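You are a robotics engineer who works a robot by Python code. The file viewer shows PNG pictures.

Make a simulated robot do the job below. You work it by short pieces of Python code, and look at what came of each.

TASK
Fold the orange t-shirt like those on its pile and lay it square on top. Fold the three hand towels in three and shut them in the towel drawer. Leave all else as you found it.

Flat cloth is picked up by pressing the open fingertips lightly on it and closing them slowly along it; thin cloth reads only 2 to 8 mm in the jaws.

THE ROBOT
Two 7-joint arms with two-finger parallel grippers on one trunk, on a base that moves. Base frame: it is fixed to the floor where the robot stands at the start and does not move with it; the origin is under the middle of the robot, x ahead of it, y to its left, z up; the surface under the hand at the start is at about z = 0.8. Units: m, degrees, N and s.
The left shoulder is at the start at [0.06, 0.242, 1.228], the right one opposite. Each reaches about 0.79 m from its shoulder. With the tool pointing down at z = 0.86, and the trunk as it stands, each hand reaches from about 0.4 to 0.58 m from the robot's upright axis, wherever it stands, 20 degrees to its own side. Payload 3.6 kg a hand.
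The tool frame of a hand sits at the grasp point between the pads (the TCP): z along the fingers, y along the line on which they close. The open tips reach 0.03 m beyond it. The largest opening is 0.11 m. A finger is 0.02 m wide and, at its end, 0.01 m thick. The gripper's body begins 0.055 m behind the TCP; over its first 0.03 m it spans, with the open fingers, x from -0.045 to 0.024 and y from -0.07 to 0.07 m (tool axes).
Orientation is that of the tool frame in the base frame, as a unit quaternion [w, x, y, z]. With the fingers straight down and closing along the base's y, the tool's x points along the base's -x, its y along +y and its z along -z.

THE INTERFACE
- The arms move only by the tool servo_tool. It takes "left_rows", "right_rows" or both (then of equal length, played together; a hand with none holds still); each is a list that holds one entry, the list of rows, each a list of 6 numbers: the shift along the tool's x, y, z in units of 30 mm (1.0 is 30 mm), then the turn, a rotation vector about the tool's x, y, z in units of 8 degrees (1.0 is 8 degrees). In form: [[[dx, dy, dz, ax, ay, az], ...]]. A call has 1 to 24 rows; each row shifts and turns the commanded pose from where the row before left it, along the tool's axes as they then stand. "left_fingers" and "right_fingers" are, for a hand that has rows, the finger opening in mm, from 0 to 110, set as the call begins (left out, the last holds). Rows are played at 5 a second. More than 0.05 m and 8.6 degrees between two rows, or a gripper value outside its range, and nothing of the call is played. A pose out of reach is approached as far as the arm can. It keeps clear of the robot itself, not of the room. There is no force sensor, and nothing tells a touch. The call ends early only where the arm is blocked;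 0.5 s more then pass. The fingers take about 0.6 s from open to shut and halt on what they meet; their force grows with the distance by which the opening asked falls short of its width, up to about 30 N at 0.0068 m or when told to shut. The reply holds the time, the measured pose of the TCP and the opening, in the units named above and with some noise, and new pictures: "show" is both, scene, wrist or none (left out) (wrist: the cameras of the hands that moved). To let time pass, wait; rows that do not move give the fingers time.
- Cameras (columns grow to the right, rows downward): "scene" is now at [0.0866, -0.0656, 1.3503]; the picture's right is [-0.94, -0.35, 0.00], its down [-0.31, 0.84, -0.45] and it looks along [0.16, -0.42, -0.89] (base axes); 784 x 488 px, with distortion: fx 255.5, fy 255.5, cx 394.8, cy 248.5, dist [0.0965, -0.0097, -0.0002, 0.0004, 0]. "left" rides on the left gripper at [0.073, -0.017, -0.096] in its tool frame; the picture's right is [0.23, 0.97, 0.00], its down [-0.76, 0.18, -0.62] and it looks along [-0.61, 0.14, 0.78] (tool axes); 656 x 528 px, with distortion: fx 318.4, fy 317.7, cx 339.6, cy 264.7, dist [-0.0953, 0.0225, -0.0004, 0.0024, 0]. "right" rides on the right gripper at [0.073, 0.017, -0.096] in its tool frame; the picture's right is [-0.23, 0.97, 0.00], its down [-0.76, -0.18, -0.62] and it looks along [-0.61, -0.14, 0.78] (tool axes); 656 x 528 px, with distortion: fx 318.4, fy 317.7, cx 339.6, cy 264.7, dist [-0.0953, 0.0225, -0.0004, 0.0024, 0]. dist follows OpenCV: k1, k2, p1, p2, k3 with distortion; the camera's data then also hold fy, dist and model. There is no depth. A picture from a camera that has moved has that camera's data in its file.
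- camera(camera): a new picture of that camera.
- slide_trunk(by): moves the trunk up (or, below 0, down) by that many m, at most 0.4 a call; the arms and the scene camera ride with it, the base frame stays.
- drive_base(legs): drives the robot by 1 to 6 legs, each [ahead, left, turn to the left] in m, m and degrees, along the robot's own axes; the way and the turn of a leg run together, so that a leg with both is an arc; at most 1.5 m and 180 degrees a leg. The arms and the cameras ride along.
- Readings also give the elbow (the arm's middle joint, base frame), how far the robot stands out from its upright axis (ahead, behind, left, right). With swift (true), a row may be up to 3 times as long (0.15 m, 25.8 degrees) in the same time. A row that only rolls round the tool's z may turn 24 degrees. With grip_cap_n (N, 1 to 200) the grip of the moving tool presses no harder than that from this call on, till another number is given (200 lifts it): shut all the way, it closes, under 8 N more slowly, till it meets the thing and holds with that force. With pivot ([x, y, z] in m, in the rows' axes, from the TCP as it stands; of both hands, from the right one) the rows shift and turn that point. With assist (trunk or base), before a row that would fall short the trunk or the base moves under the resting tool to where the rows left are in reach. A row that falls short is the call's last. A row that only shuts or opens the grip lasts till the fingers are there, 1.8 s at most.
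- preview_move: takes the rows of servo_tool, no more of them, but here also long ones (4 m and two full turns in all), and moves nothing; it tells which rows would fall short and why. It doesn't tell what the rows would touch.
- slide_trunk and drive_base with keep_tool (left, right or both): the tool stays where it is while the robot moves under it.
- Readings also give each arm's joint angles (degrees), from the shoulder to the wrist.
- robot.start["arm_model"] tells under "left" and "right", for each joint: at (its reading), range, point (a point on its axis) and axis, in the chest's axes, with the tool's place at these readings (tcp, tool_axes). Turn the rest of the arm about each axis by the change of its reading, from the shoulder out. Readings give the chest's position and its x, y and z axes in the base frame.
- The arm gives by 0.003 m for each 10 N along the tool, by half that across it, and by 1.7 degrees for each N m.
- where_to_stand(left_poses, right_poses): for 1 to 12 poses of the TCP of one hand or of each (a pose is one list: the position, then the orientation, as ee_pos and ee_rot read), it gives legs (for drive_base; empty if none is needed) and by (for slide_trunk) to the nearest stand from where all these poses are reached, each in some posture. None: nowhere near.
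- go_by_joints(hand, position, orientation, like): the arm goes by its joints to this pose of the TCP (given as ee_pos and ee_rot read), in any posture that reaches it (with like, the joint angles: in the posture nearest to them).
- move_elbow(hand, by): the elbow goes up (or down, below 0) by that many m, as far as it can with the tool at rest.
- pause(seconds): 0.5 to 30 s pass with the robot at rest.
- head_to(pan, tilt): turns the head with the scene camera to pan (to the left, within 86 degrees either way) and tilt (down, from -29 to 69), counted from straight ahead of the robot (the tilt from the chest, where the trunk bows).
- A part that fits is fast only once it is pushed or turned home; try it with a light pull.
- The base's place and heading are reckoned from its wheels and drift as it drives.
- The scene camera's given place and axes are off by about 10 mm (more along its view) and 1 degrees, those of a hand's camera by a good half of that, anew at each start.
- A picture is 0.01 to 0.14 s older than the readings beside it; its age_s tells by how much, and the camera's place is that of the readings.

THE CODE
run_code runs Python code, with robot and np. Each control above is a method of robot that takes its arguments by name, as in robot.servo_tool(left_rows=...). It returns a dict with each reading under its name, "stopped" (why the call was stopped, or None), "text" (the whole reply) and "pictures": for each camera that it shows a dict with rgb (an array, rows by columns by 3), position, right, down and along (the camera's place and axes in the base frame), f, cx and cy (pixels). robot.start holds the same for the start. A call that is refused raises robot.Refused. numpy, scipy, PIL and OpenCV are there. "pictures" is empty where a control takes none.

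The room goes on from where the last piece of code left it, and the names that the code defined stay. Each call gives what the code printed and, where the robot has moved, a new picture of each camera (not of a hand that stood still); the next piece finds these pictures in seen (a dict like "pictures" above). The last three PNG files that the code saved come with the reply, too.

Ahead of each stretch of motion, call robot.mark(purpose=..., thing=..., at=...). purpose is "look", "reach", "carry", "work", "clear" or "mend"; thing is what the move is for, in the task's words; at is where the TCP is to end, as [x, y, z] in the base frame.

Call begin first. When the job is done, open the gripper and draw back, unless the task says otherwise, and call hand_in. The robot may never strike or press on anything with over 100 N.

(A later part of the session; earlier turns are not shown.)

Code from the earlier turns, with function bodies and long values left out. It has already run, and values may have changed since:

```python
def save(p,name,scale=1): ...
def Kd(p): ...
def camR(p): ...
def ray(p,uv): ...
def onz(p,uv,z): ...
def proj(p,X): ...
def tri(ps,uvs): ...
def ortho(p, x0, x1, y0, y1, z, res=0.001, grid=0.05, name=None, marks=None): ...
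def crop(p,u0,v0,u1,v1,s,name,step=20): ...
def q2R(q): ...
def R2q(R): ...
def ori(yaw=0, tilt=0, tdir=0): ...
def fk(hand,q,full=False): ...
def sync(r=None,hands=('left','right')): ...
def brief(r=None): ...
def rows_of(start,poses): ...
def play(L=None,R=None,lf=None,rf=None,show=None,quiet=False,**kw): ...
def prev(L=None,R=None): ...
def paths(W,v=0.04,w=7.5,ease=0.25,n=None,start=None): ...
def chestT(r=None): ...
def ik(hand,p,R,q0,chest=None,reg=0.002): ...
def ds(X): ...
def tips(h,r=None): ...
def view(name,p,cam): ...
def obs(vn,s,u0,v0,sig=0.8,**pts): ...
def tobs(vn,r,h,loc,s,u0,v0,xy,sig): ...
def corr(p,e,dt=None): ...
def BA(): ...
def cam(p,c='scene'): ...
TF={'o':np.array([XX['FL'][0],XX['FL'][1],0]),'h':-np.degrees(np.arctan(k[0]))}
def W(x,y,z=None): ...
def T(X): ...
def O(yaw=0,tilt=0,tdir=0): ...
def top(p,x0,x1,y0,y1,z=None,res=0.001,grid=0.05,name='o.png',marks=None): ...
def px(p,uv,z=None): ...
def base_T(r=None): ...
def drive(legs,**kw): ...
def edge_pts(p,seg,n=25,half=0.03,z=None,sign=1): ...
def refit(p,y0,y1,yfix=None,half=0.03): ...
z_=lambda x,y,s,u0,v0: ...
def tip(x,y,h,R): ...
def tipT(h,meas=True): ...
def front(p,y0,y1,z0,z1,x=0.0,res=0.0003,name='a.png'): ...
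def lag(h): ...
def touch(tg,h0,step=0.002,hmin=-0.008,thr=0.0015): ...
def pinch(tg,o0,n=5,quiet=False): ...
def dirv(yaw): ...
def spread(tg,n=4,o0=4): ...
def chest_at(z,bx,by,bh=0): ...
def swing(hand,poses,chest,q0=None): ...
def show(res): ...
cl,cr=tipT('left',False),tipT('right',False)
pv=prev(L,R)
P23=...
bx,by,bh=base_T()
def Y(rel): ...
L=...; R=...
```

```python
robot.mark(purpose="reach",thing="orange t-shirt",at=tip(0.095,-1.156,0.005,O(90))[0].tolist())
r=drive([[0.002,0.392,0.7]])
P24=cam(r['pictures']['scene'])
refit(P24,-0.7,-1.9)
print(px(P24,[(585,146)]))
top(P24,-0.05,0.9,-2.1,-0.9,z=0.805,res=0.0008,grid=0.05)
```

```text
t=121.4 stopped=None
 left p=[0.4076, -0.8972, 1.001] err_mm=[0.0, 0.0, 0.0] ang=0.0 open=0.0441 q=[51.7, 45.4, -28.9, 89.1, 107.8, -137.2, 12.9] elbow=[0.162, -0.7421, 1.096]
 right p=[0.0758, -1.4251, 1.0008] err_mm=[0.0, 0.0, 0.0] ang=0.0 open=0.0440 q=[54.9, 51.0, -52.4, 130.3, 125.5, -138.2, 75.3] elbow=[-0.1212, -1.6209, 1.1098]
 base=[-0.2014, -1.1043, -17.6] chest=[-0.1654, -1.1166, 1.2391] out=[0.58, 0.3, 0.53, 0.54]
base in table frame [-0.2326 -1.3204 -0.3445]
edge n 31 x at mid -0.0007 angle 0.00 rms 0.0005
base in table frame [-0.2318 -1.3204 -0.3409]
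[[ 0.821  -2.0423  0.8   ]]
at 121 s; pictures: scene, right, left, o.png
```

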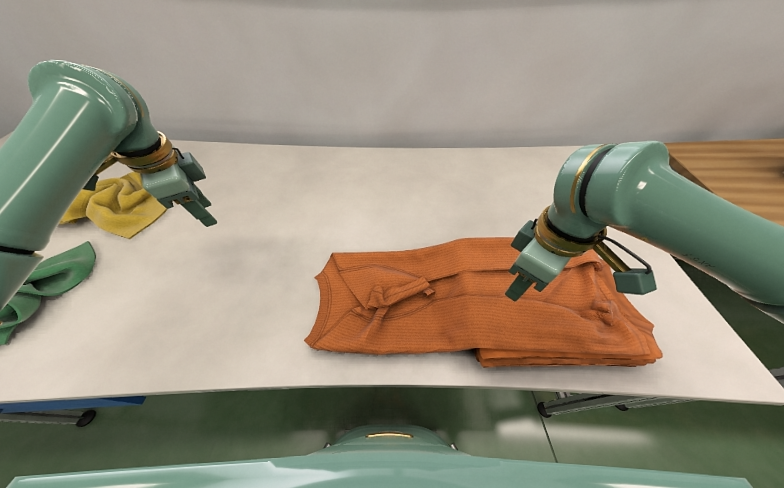

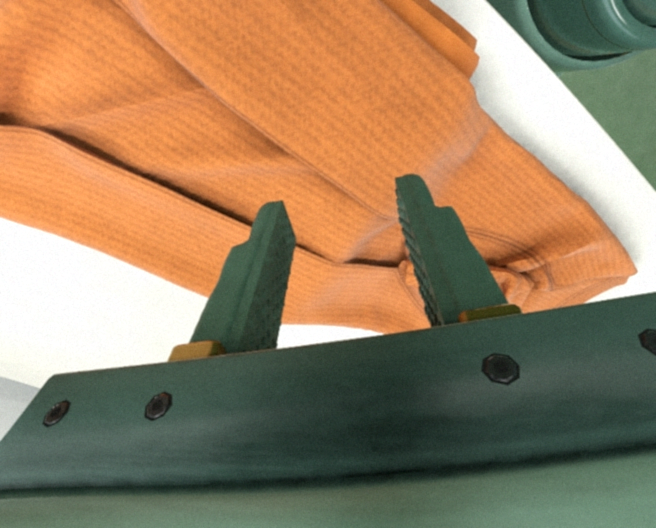

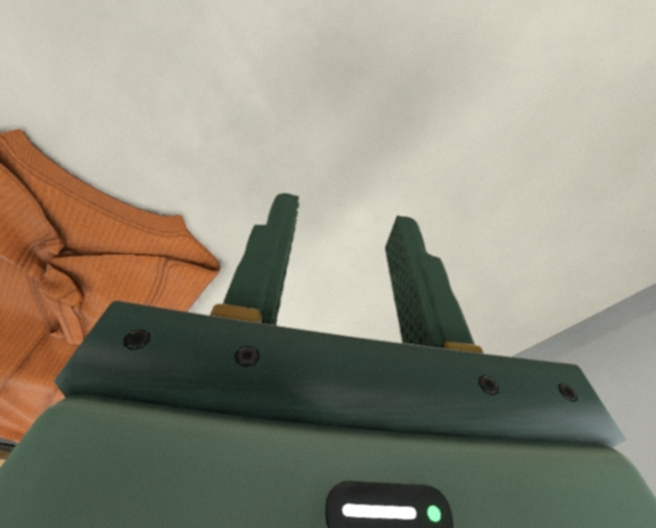

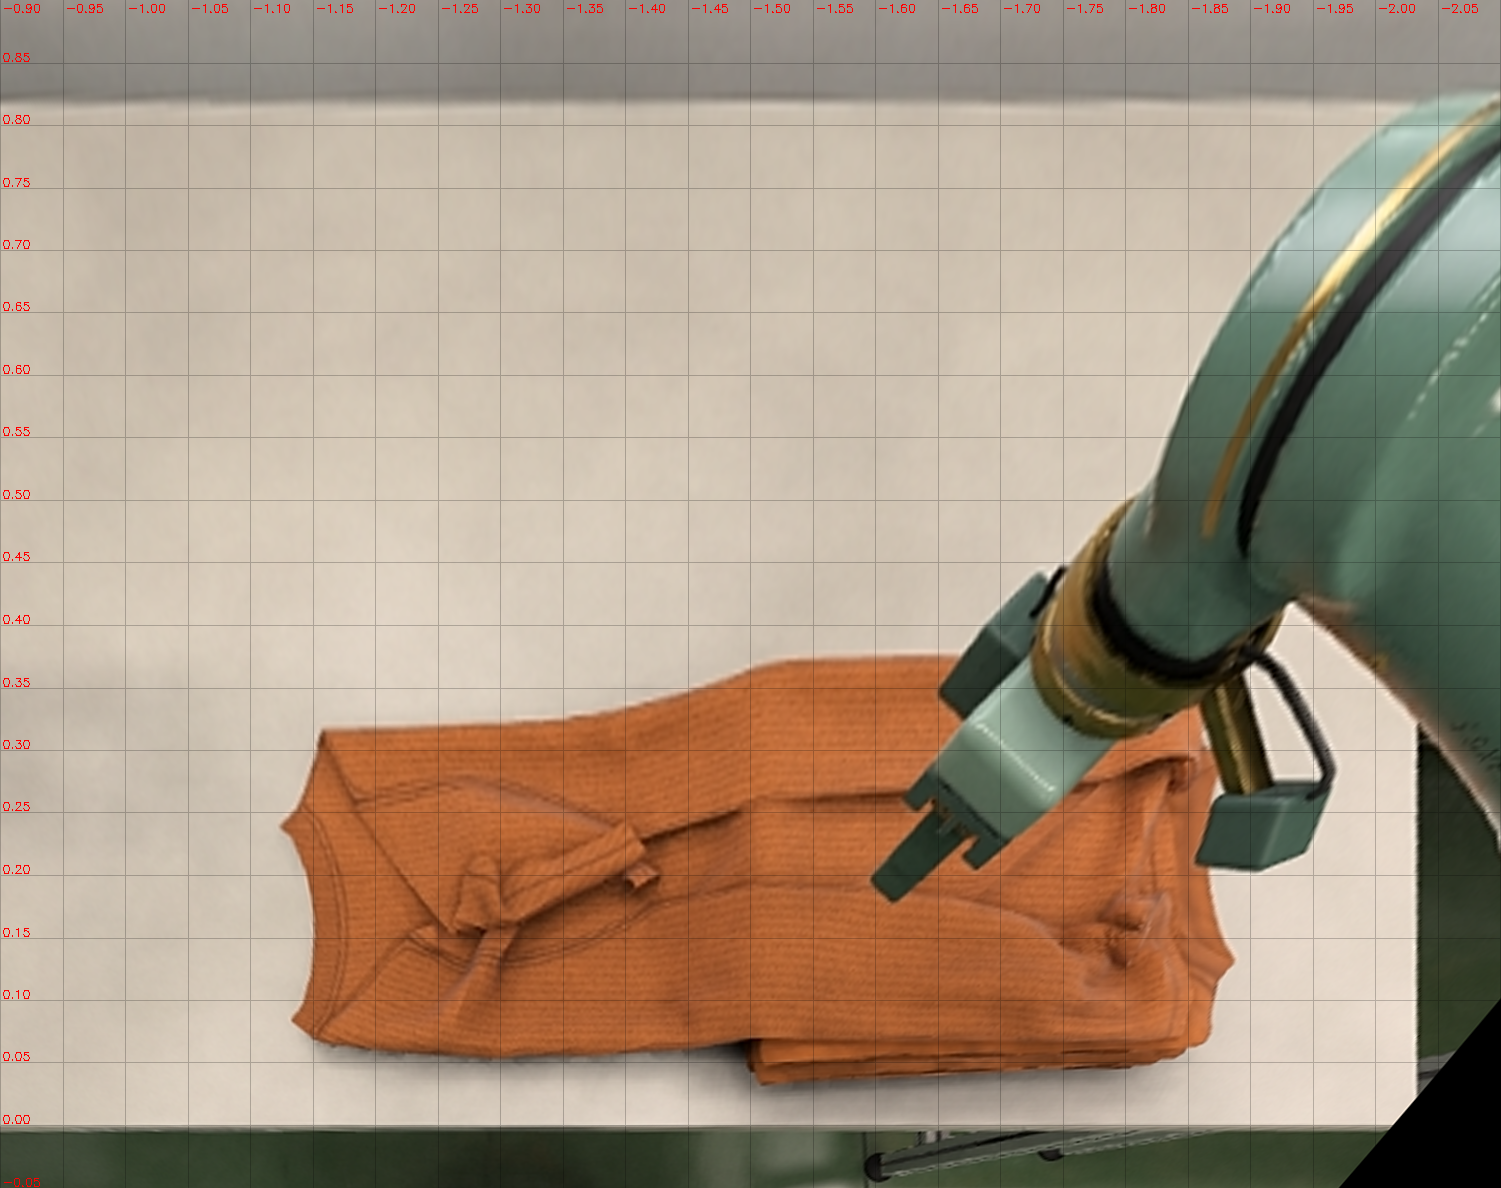

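```python
TF['o']=W(0,-0.011,0); print(base_T())
gl,gr=(0.283,-1.160),(0.093,-1.155)
Rl,Rr=O(-88,2.5,0),O(90,-2.5,0)
L,R=paths({'left':[tip(0.286,-1.12,0.08,O(-84,2.5)),tip(*gl,0.035,Rl),tip(*gl,0.003,Rl)],
           'right':[tip(0.10,-1.26,0.11,O(80,-2)),tip(gr[0],gr[1]-0.005,0.04,Rr),tip(*gr,0.003,Rr)]},v=0.04,ease=0.75)
print(len(L)); pv=prev(L,R)
if 'every row' in pv['text']:
    r=play(L+L[-1:],R+R[-1:],lf=32,rf=32,show='both'); print(tipT('left'),tipT('right'))
```

```text
(np.float64(-0.2318263996285458), np.float64(-1.3093708745522143), np.float64(-0.3408908569128215))
18
PREVIEW: every row is in reach
t=125.4 stopped=None
 left p=[0.3338, -1.1141, 0.8372] err_mm=[0.5, -0.1, 4.2] ang=0.3 open=0.0321 q=[44.4, 16.2, -44.0, 77.9, 74.2, -117.1, -11.9] elbow=[0.142, -0.8879, 1.0119]
 right p=[0.1554, -1.053, 0.8348] err_mm=[-0.5, 0.6, 1.8] ang=0.2 open=0.0318 q=[46.4, -17.7, -75.2, 67.9, 77.1, -118.1, 26.3] elbow=[0.001, -1.294, 1.023]
 base=[-0.2015, -1.1046, -17.6] chest=[-0.167, -1.1161, 1.24] out=[0.57, 0.3, 0.38, 0.31]
[ 0.2836 -1.1599  0.0072] [ 0.0923 -1.1546  0.0048]
at 125 s; pictures: scene, right, left
```

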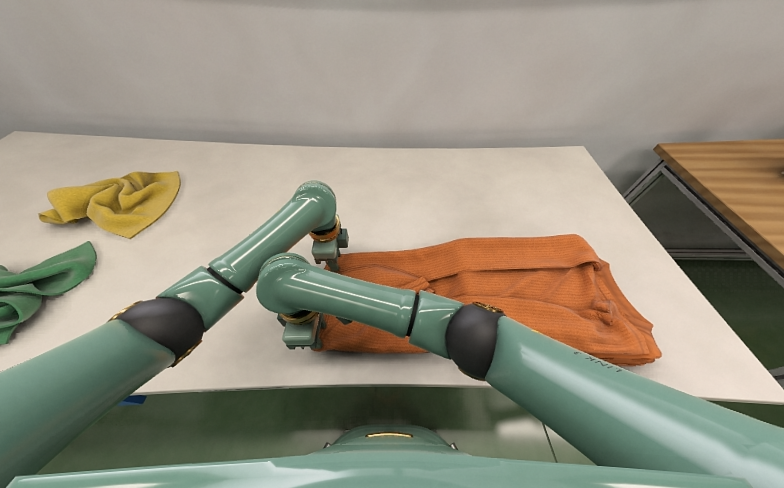

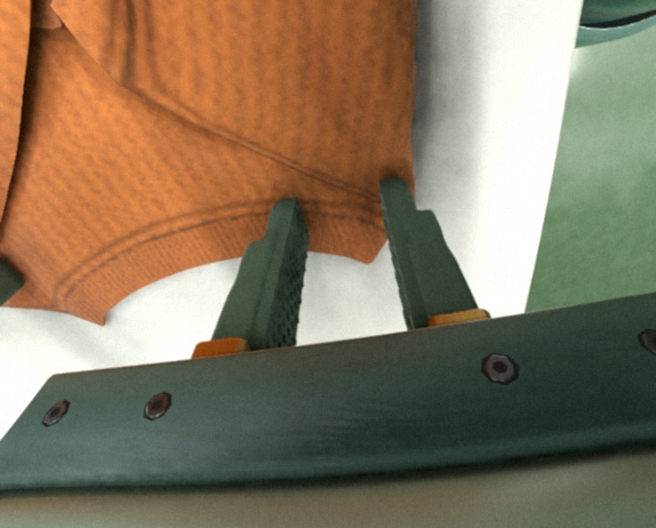

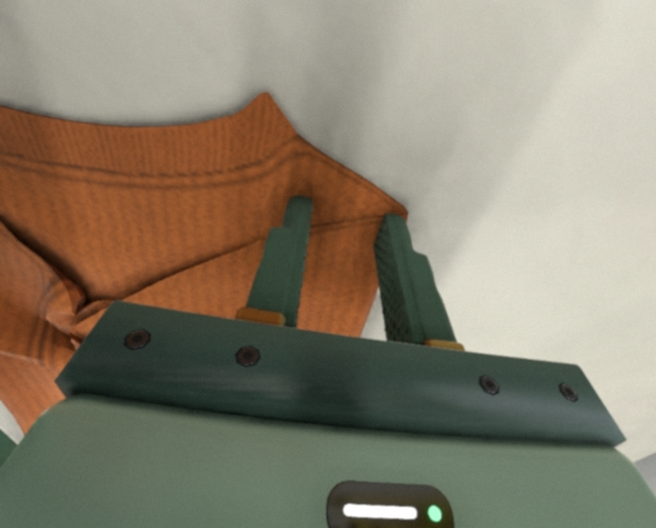

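```python
robot.mark(purpose="work",thing="orange t-shirt",at=tip(0.115,-1.80,0.08,O(90,60,90))[0].tolist())
r=pinch({'left':(*gl,0.0045,Rl,-0.010,0),'right':(*gr,0.0023,Rr,0.010,0)},32,n=4)
```

```text
t 126.5 {'left': (0.0238, np.float64(0.0025)), 'right': (0.0235, np.float64(0.0027))}
t 127.1 {'left': (0.0162, np.float64(0.0028)), 'right': (0.0161, np.float64(0.0028))}
t 128.2 {'left': (0.0073, np.float64(0.0028)), 'right': (0.0078, np.float64(0.003))}
t 128.8 {'left': (0.0025, np.float64(0.0026)), 'right': (0.0027, np.float64(0.0031))}
at 129 s; pictures: scene, right, left
```

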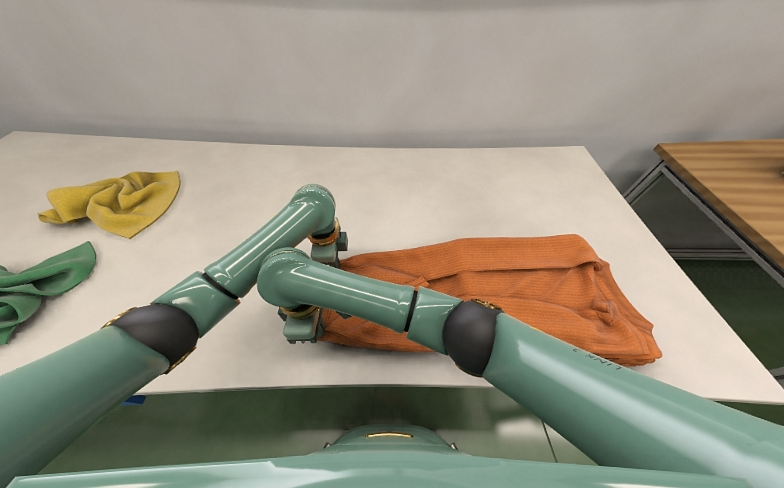

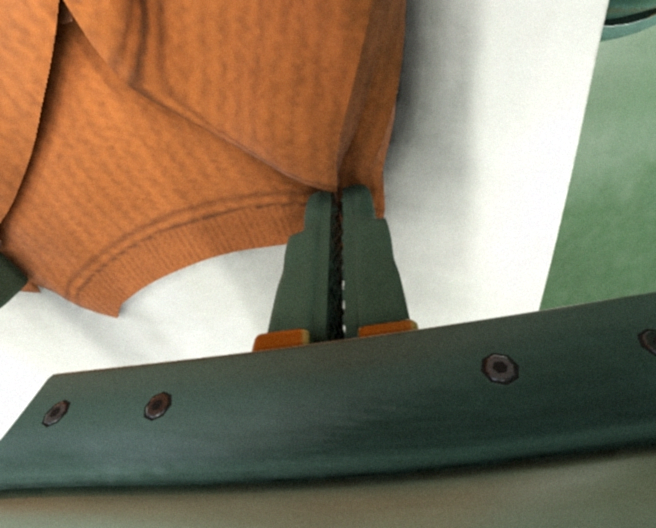

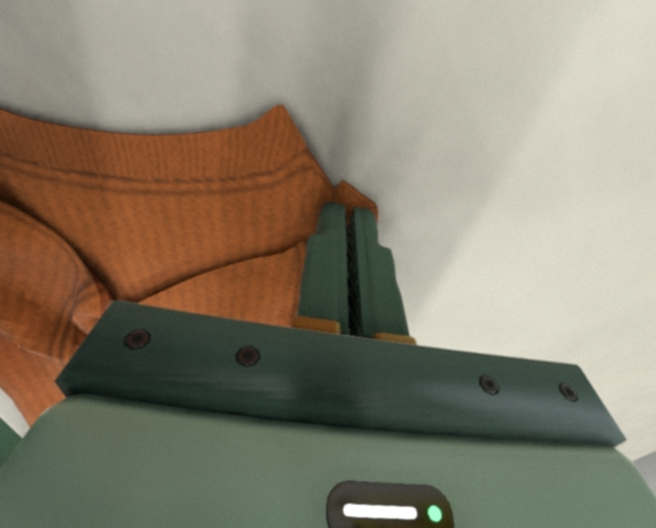

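```python
xl,xr=0.273,0.103
wl=[tip(xl,gl[1]-d,h,O(-88,t,90)) for d,h,t in ((0.004,0.035,5),(0.018,0.09,15))]
wr=[tip(xr,gr[1]-d,h,O(90,t,90)) for d,h,t in ((0.004,0.035,5),(0.018,0.09,15))]
L,R=paths({'left':wl,'right':wr},v=0.025,ease=0.5)
pv=prev(L,R)
if 'every row' in pv['text']: r=play(L,R,show='both')
```

```text
PREVIEW: every row is in reach
t=131.2 stopped=None
 left p=[0.3175, -1.1347, 0.921] err_mm=[0.1, 1.3, -0.6] ang=0.3 open=0.0025 q=[59.2, 13.8, -58.7, 81.4, 102.2, -149.6, 23.6] elbow=[0.185, -0.9191, 1.064]
 right p=[0.1561, -1.0796, 0.9206] err_mm=[-0.4, 1.2, -1.0] ang=0.2 open=0.0027 q=[47.7, -5.2, -68.2, 95.9, 84.1, -121.2, 32.8] elbow=[0.0009, -1.3627, 1.0141]
 base=[-0.2015, -1.1046, -17.6] chest=[-0.1652, -1.116, 1.2389] out=[0.56, 0.3, 0.36, 0.3]
at 131 s; pictures: scene, right, left
```

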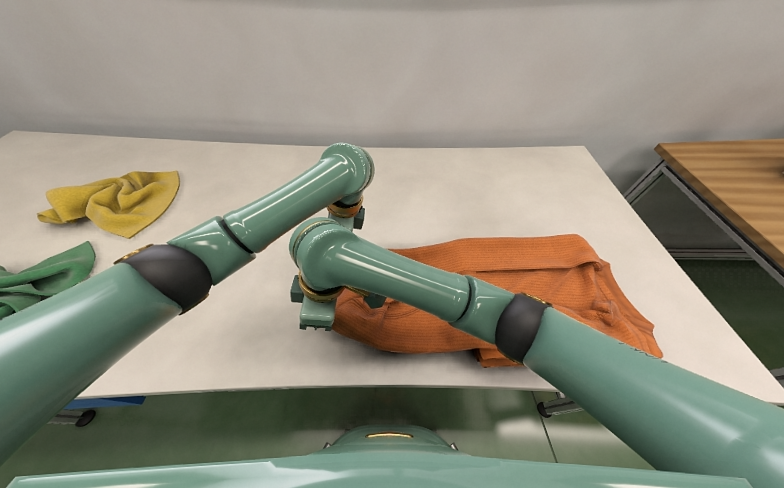

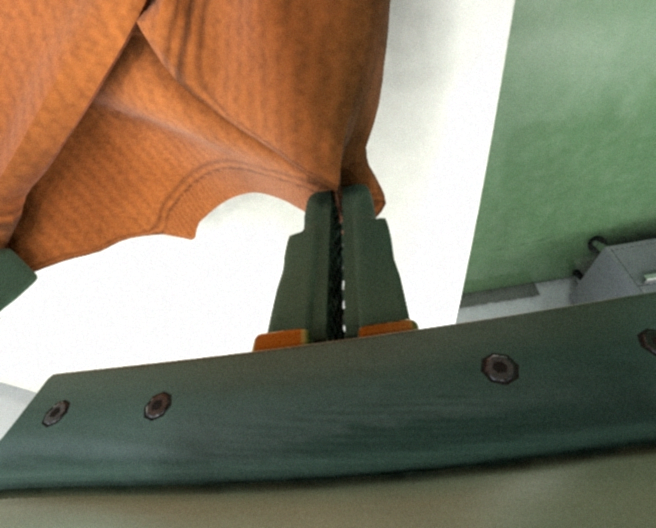

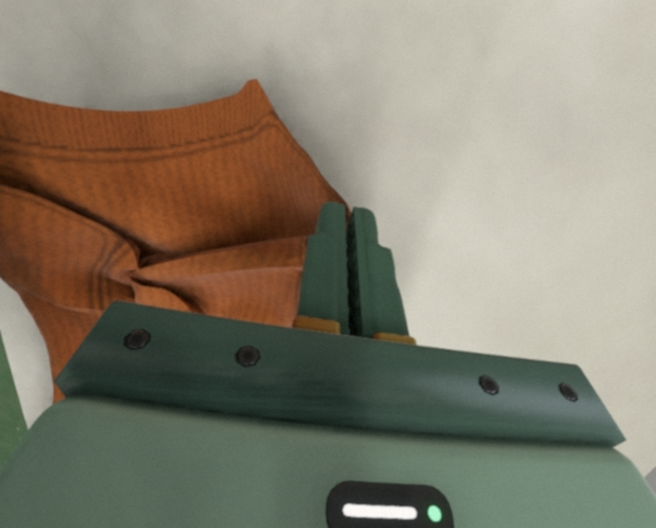

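```python
for xl,dl,tl in ((0.318,0.105,40),(0.315,0.095,36),(0.31,0.09,32)):
    wl=[tip(xl-0.008,gl[1]-0.048,0.17,O(-88,26,90)),tip(xl,gl[1]-dl,0.262,O(-88,tl,90))]
    wr=[tip(0.10,gr[1]-0.048,0.17,O(90,28,90)),tip(0.10,gr[1]-dl,0.262,O(90,42,90))]
    L,R=paths({'left':wl,'right':wr},v=0.03,ease=0.5)
    pv=prev(L,R)
    if 'every row' in pv['text']: print(xl); r=play(L,R,show='both'); break
```

```text
PREVIEW: every row is in reach
0.318
t=133.9 stopped=None
 left p=[0.3307, -1.2418, 1.091] err_mm=[-0.4, 1.7, -0.4] ang=0.2 open=0.0025 q=[99.8, -20.5, -102.9, 30.0, 143.3, -155.9, 23.0] elbow=[0.154, -1.1049, 1.25]
 right p=[0.124, -1.1736, 1.0897] err_mm=[-0.2, 1.2, -1.3] ang=0.3 open=0.0027 q=[50.1, 14.5, -44.7, 129.5, 106.0, -116.4, 35.3] elbow=[-0.018, -1.476, 1.0312]
 base=[-0.2015, -1.1046, -17.6] chest=[-0.1652, -1.1162, 1.239] out=[0.6, 0.3, 0.31, 0.37]
at 134 s; pictures: scene, right, left
```

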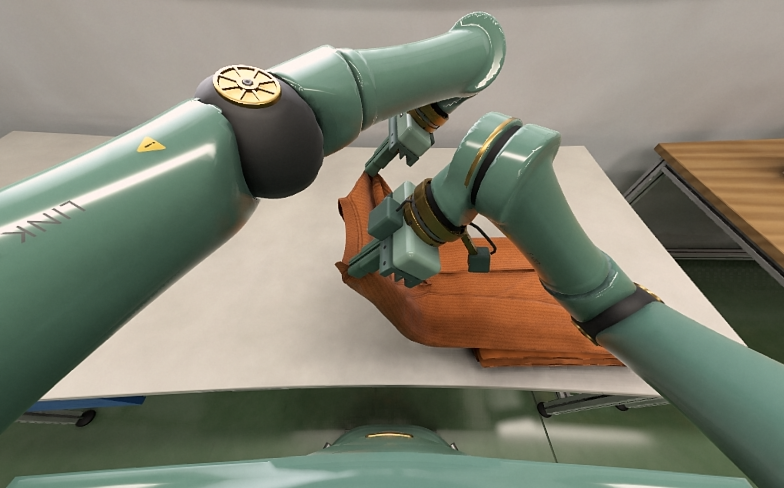

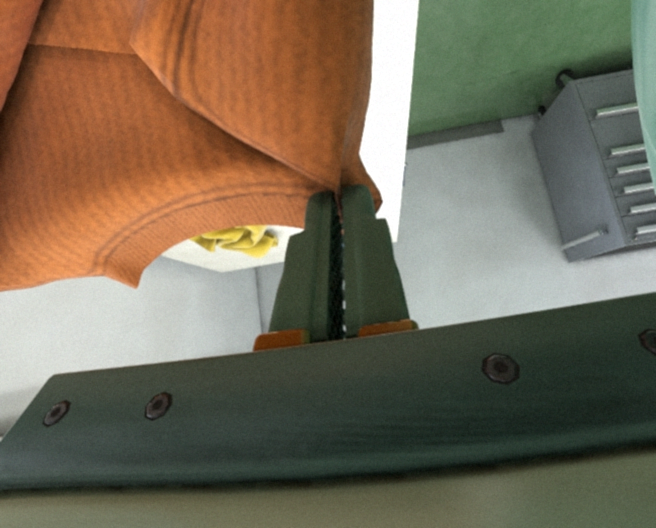

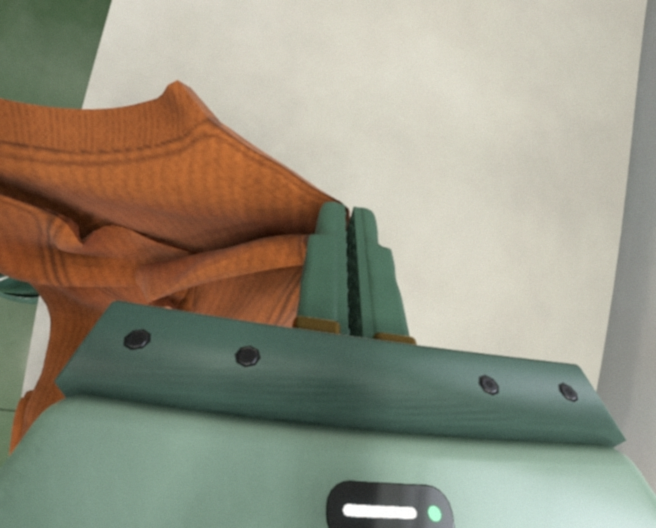

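```python
print('wood corner',px(P23,[(672,367)],0.81))
r=drive([[0.0,-0.395,0.2]])
P25=cam(r['pictures']['scene'])
refit(P25,-1.0,-2.0)
```

```text
wood corner [[ 0.0361 -2.2391  0.81  ]]
t=137.5 stopped=None
 left p=[0.2203, -1.6003, 1.0908] err_mm=[0.0, 0.0, 0.0] ang=0.0 open=0.0025 q=[99.8, -20.5, -103.0, 30.1, 143.4, -155.9, 23.1] elbow=[0.0431, -1.465, 1.25]
 right p=[0.0136, -1.5331, 1.0894] err_mm=[0.0, 0.0, 0.0] ang=0.0 open=0.0027 q=[50.1, 14.4, -44.7, 129.4, 106.0, -116.4, 35.3] elbow=[-0.126, -1.837, 1.0311]
 base=[-0.3124, -1.4651, -16.9] chest=[-0.2762, -1.4787, 1.2389] out=[0.6, 0.3, 0.31, 0.37]
base in table frame [-0.2308 -1.6869  0.3591]
edge n 28 x at mid 0.0017 angle -0.08 rms 0.0003
base in table frame [-0.2327 -1.6865  0.279 ]
at 138 s; pictures: scene, right, left
```

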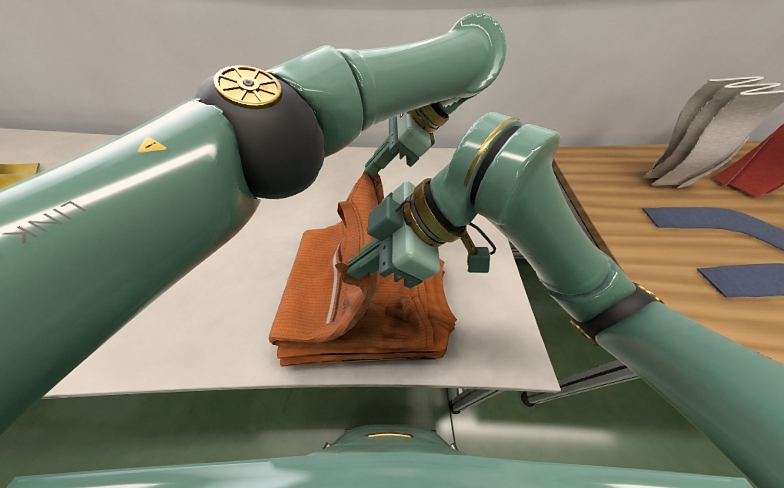

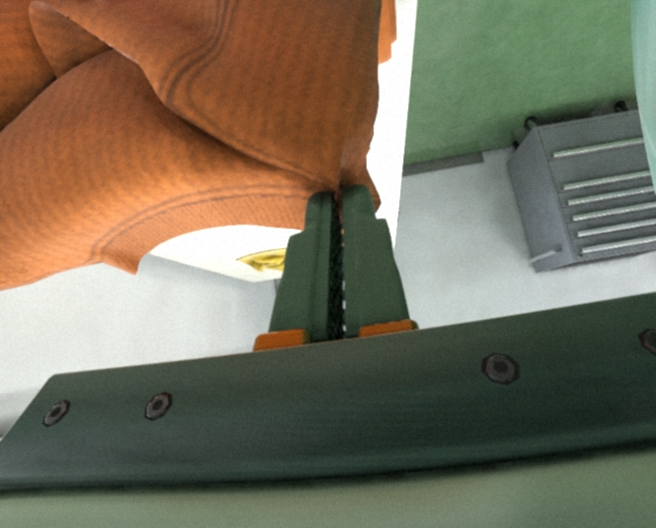

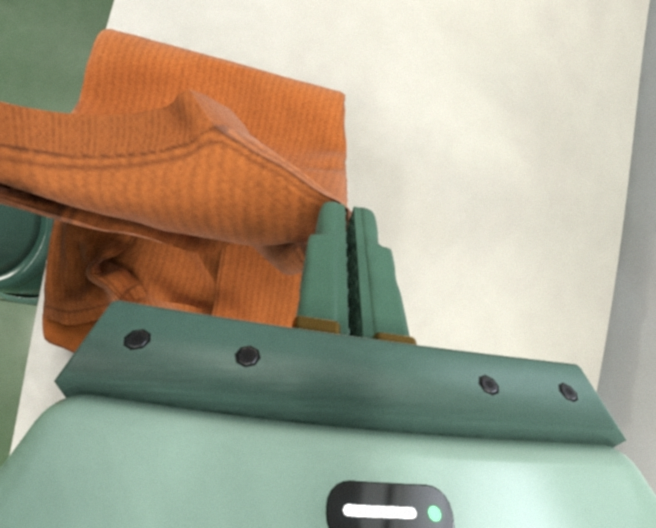

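```python
dy=px(P25,[(560,390)])[0,1]+2.025; TF['o']=W(0,dy,0); print(dy,base_T(),tipT('left'),tipT('right'))
L25=cam(seen['left'],'left')
crop(P25,250,160,480,380,5,'a.png',10)
for n,a,b in [('fold near',(269.5,340),(104,30)),('fold far',(304,231),(345,94))]:
    X,e=tri([P25,L25],[a,b]); print(n,T(X).round(4),np.round(e,4))
print('pile near-left',px(P25,[(276.5,357)],0.852),'collar',px(P25,[(457,318)],0.837))
```

```text
0.011400000000000077 (np.float64(-0.23265313466918708), np.float64(-1.6979329993220782), np.float64(0.2790286115341978)) [ 0.3162 -1.6505  0.2614] [ 0.0987 -1.6466  0.2604]
fold near [ 0.0598 -1.4743  0.8807] [0. 0.]
fold far [ 0.3165 -1.482   0.8908] [0.0002 0.0002]
pile near-left [[ 0.0376 -1.4838  0.852 ]] collar [[ 0.1214 -1.841   0.837 ]]
at 138 s; pictures: a.png
```

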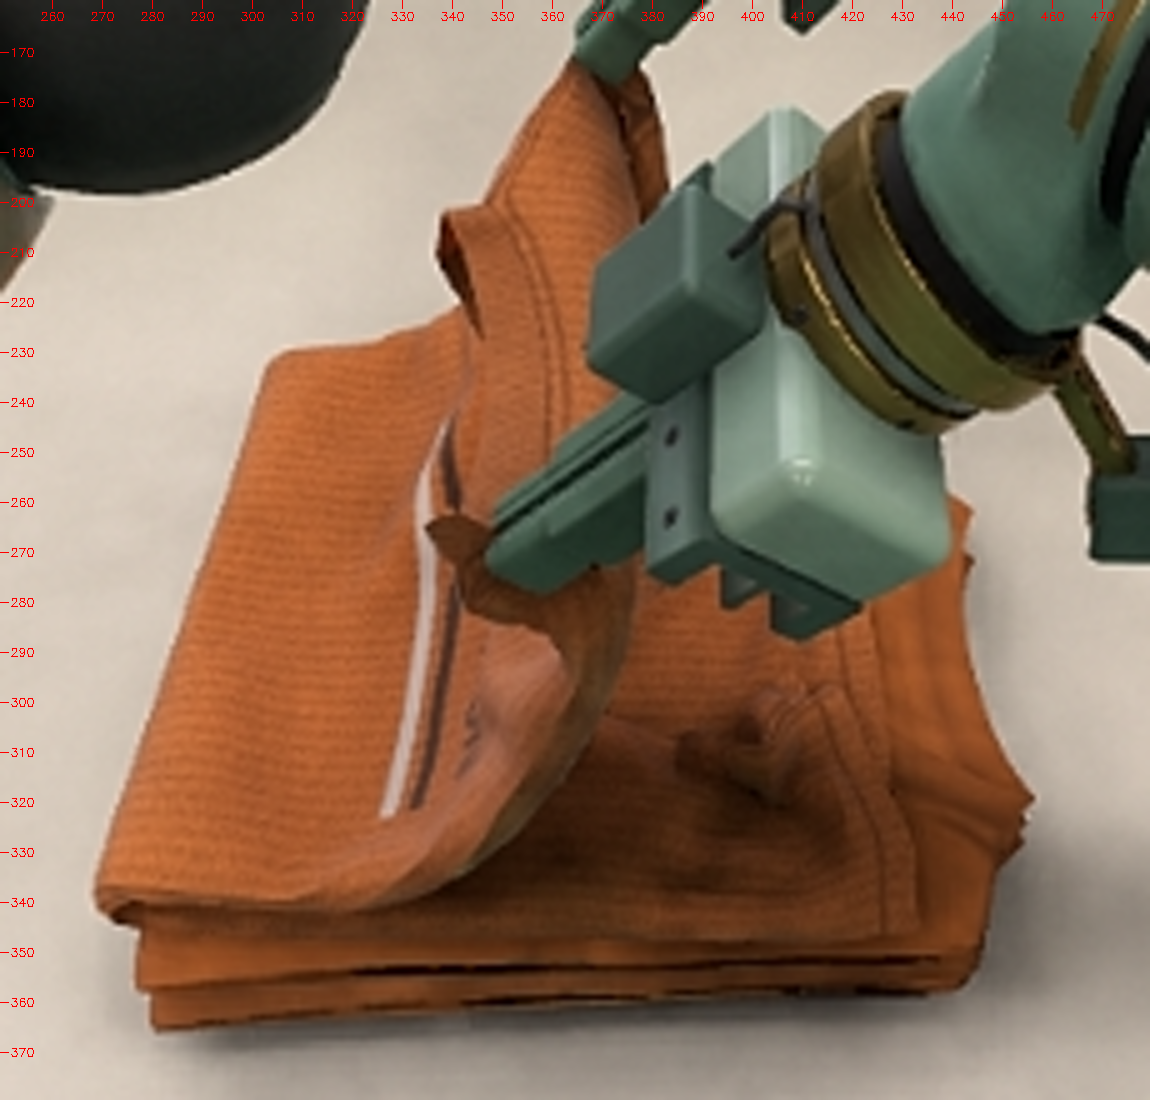

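```python
r=drive([[0.0,-0.25,-0.2]],keep_tool='both')
P26=cam(r['pictures']['scene'])
refit(P26,-1.2,-2.0)
```

```text
t=143.8 stopped=None
 left p=[0.2211, -1.5923, 1.0904] err_mm=[0.0, 0.0, 0.0] ang=0.0 open=0.0025 q=[101.6, 28.1, -99.0, 80.2, 135.1, -154.5, 24.4] elbow=[0.052, -1.453, 1.261]
 right p=[0.0147, -1.5251, 1.089] err_mm=[0.0, 0.0, 0.0] ang=0.0 open=0.0027 q=[60.9, -23.5, -61.1, 85.0, 78.8, -97.6, 26.1] elbow=[-0.1329, -1.8739, 1.09]
 base=[-0.3863, -1.6985, -16.9] chest=[-0.3479, -1.7102, 1.239] out=[0.61, 0.3, 0.43, 0.31]
base in table frame [-0.2343 -1.9427  0.279 ]
edge n 17 x at mid -0.0010 angle -0.10 rms 0.0002
base in table frame [-0.2338 -1.9423  0.1769]
at 144 s; pictures: scene, right, left
```

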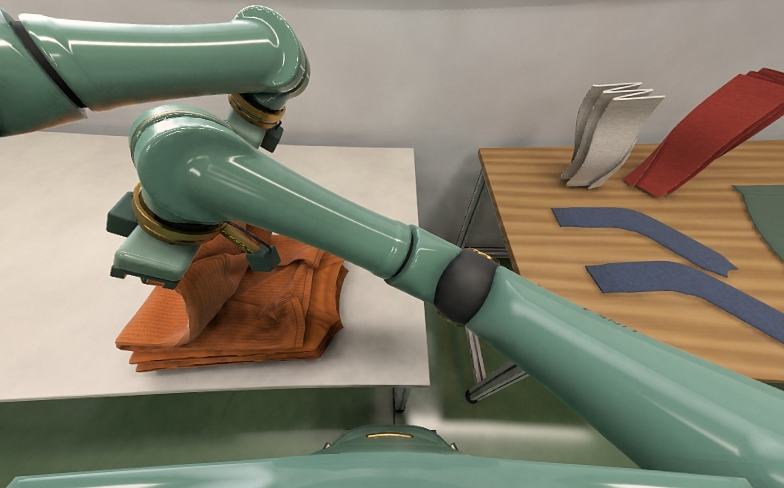

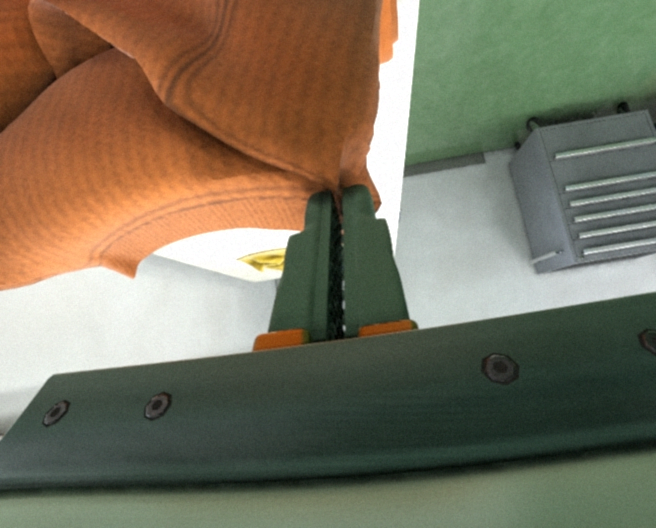

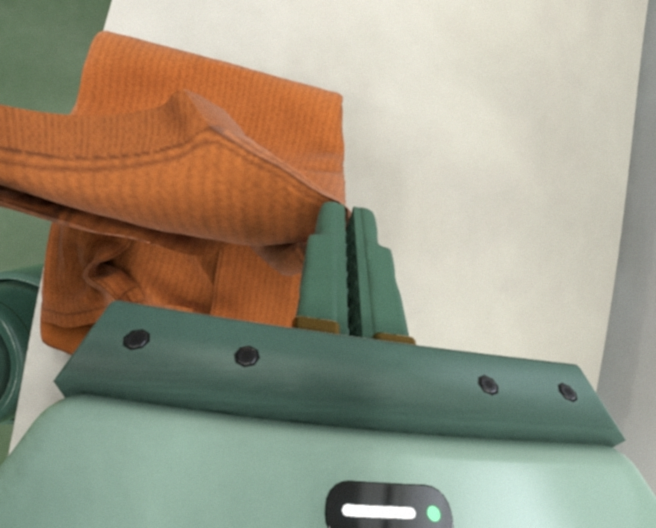

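```python
dy=px(P26,[(430,385)])[0,1]+2.025; TF['o']=W(0,dy,0); print(dy,base_T(),tipT('left'),tipT('right'))
for tl,tr in ((50,70),(55,75),(60,80),(65,75),(70,75)):
    wl=[tip(0.32,-1.705,0.20,O(-88,(40+tl)/2,90)),tip(0.33,-1.765,0.115,O(-88,tl,90))]
    wr=[tip(0.105,-1.71,0.20,O(90,(42+tr)/2,90)),tip(0.112,-1.78,0.11,O(90,tr,90))]
    L,R=paths({'left':wl,'right':wr},v=0.022,w=6,ease=0.6); print(tl,tr); prev(L,R)
```

```text
0.005300000000000082 (np.float64(-0.2338194511722982), np.float64(-1.9476307882562944), np.float64(0.17688063590774306)) [ 0.3156 -1.6485  0.261 ] [ 0.0986 -1.6441  0.26  ]
50 70
PREVIEW: every row is in reach
55 75
PREVIEW: every row is in reach
60 80
PREVIEW: every row is in reach
65 75
PREVIEW: left hand would fall short: row 15 (row 15: joint 2 at its end (1 is at the shoulder); short by 0.006 m and 1.0 degrees; the last pose is in reach with the trunk moved by -0.15 m; with assist the robot looks for a place from which the rows are in reach)
70 75
PREVIEW: left hand would fall short: row 14, 15 (row 14: the arm is stretched; short by 0.01 m and 1.0 degrees; the last pose is in reach with the trunk moved by -0.15 m; with assist the robot looks for a place from which the rows are in reach)
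at 144 s; pictures: scene
```

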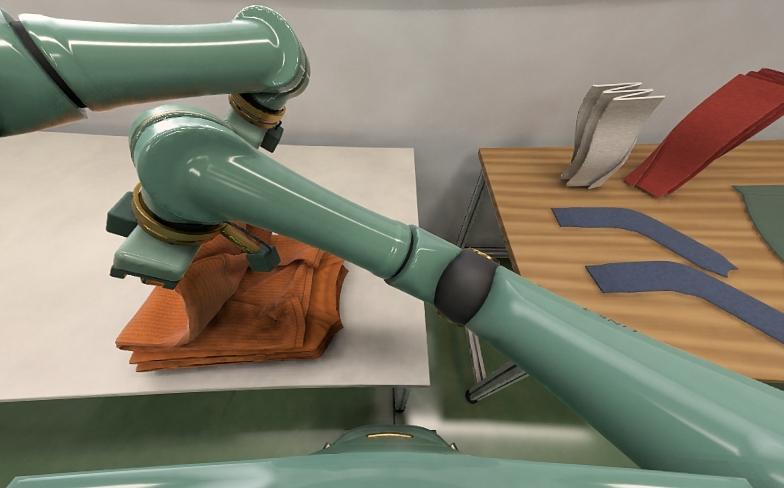

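```python
tl,tr=57,75
wl=[tip(0.32,-1.705,0.20,O(-88,(40+tl)/2,90)),tip(0.33,-1.765,0.115,O(-88,tl,90))]
wr=[tip(0.105,-1.71,0.20,O(90,(42+tr)/2,90)),tip(0.112,-1.78,0.11,O(90,tr,90))]
L,R=paths({'left':wl,'right':wr},v=0.022,w=6,ease=0.6)
r=play(L,R,show='both'); P27=cam(r['pictures']['scene'])
crop(P27,100,200,400,390,5,'a.png',10)
top(P27,-0.05,0.45,-1.95,-1.4,z=0.885,res=0.0005,grid=0.05)
```

```text
t=147.5 stopped=None
 left p=[0.1992, -1.7136, 0.9399] err_mm=[0.3, -0.1, 0.2] ang=0.2 open=0.0025 q=[82.0, -10.7, -114.7, 31.6, 114.3, -138.5, 9.7] elbow=[-0.0061, -1.649, 1.1518]
 right p=[-0.015, -1.6681, 0.9269] err_mm=[0.0, -0.6, -0.5] ang=0.2 open=0.0027 q=[30.7, 14.7, -61.5, 99.3, 88.8, -41.3, -40.5] elbow=[-0.2811, -2.0399, 0.9629]
 base=[-0.3862, -1.6984, -16.9] chest=[-0.3479, -1.7101, 1.239] out=[0.62, 0.3, 0.3, 0.36]
at 147 s; pictures: scene, right, left, a.png, o.png
```

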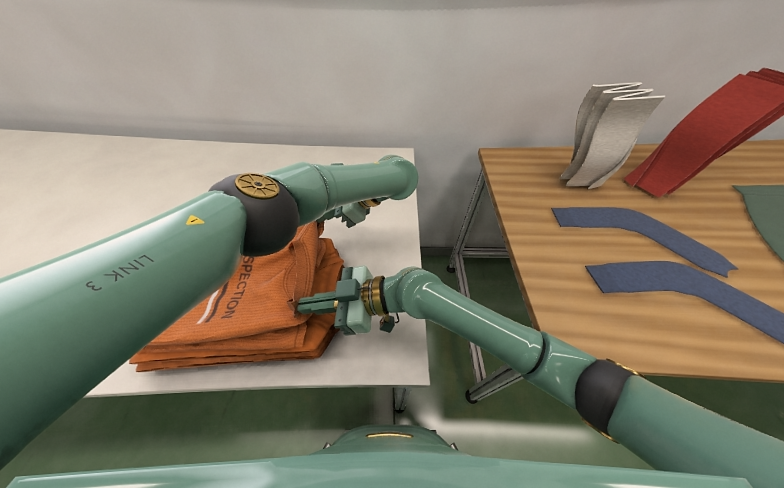

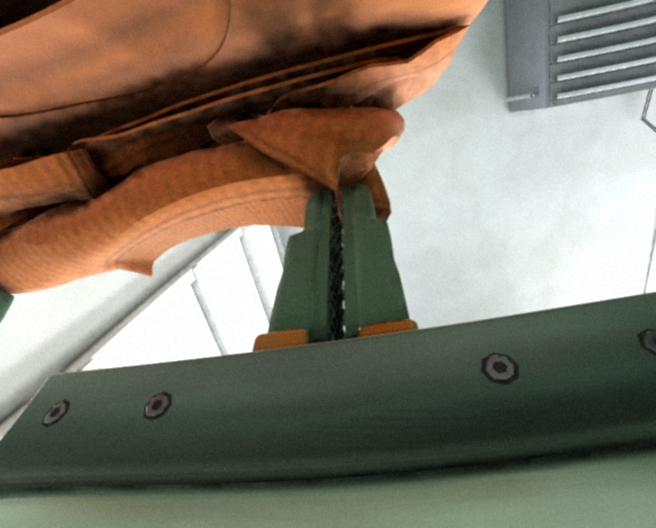

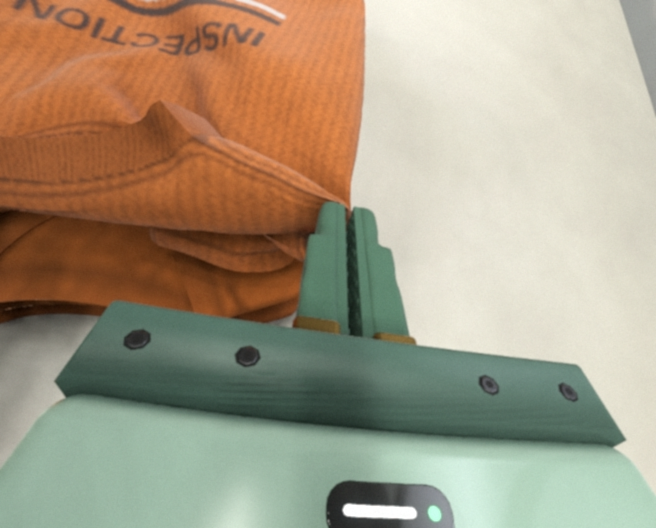

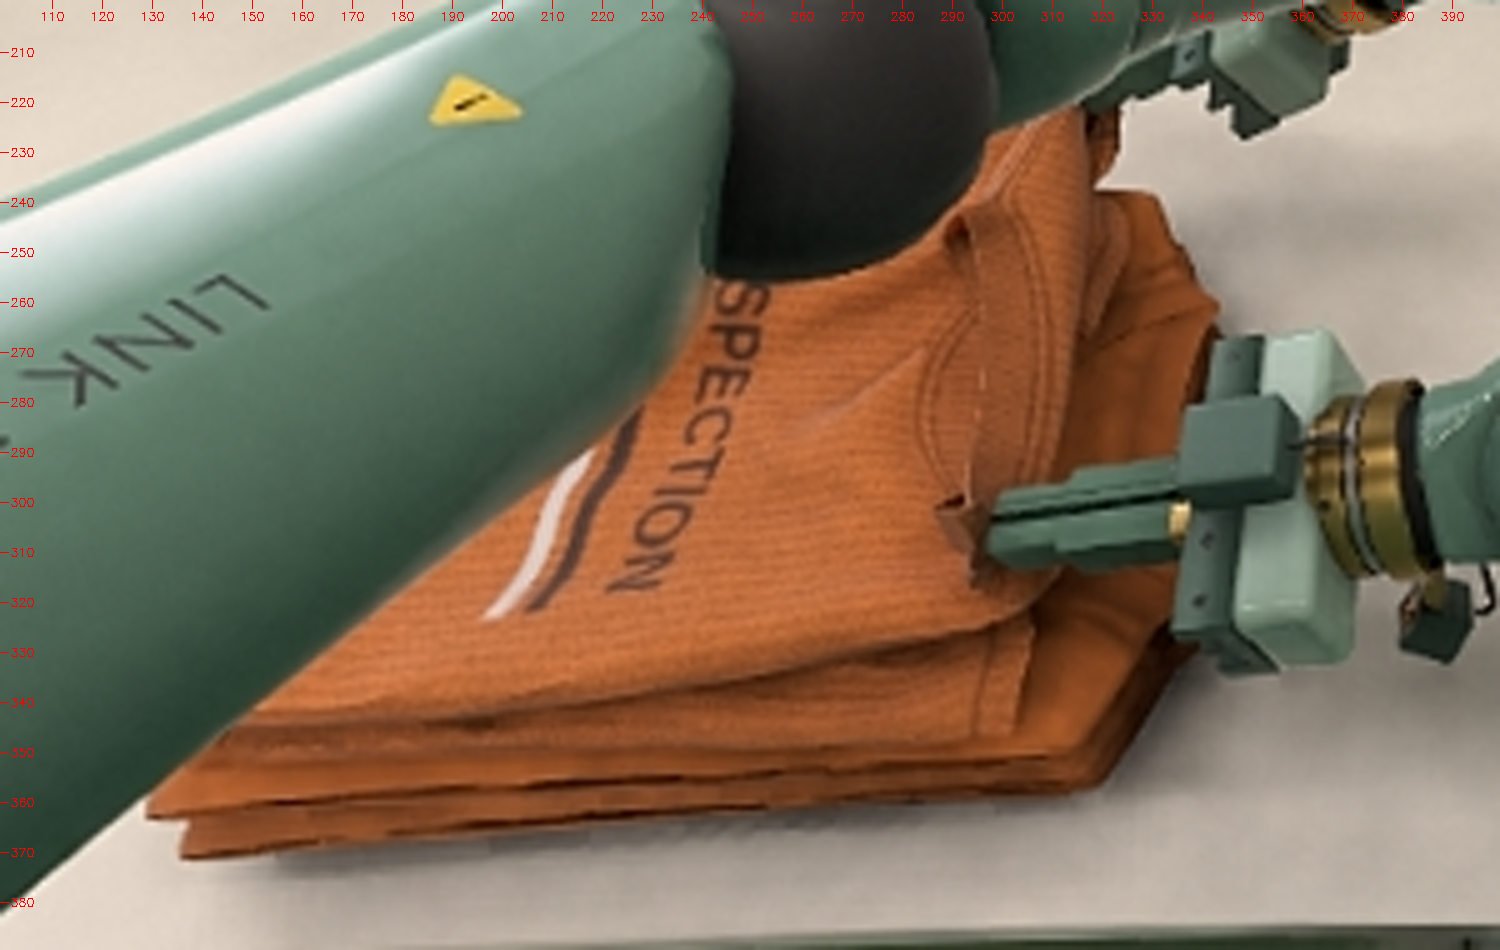

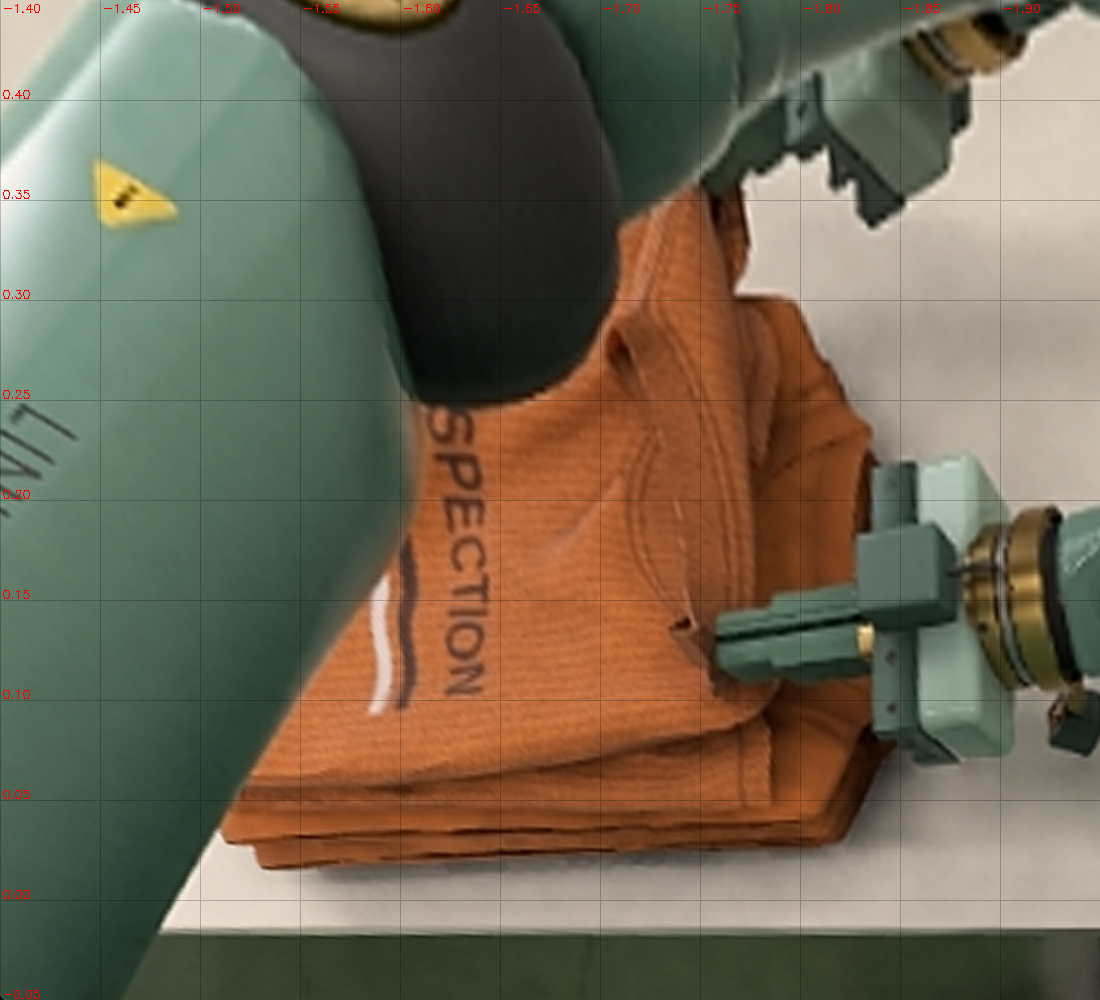

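```python
L27=cam(seen['left'],'left'); R27=cam(seen['right'],'right')
X,e=tri([P27,L27,R27],[(288.7,246.5),(158,102),(152,274)]); print('far tip',T(X).round(4),np.round(e,4))
X,e=tri([P27,L27],[(305,244.5),(191,154)]); print('collar base',T(X).round(4),np.round(e,4))
print(px(P27,[(287,302)],0.93))
crop(L27,0,0,400,330,3.5,'a.png'); crop(R27,0,40,480,320,3.2,'b.png')
```

```text
far tip [ 0.2392 -1.7345  0.9412] [0.0071 0.0018 0.0065]
collar base [ 0.2546 -1.7502  0.9226] [0.0052 0.0052]
[[ 0.1128 -1.7553  0.93  ]]
at 147 s; pictures: a.png, b.png
```

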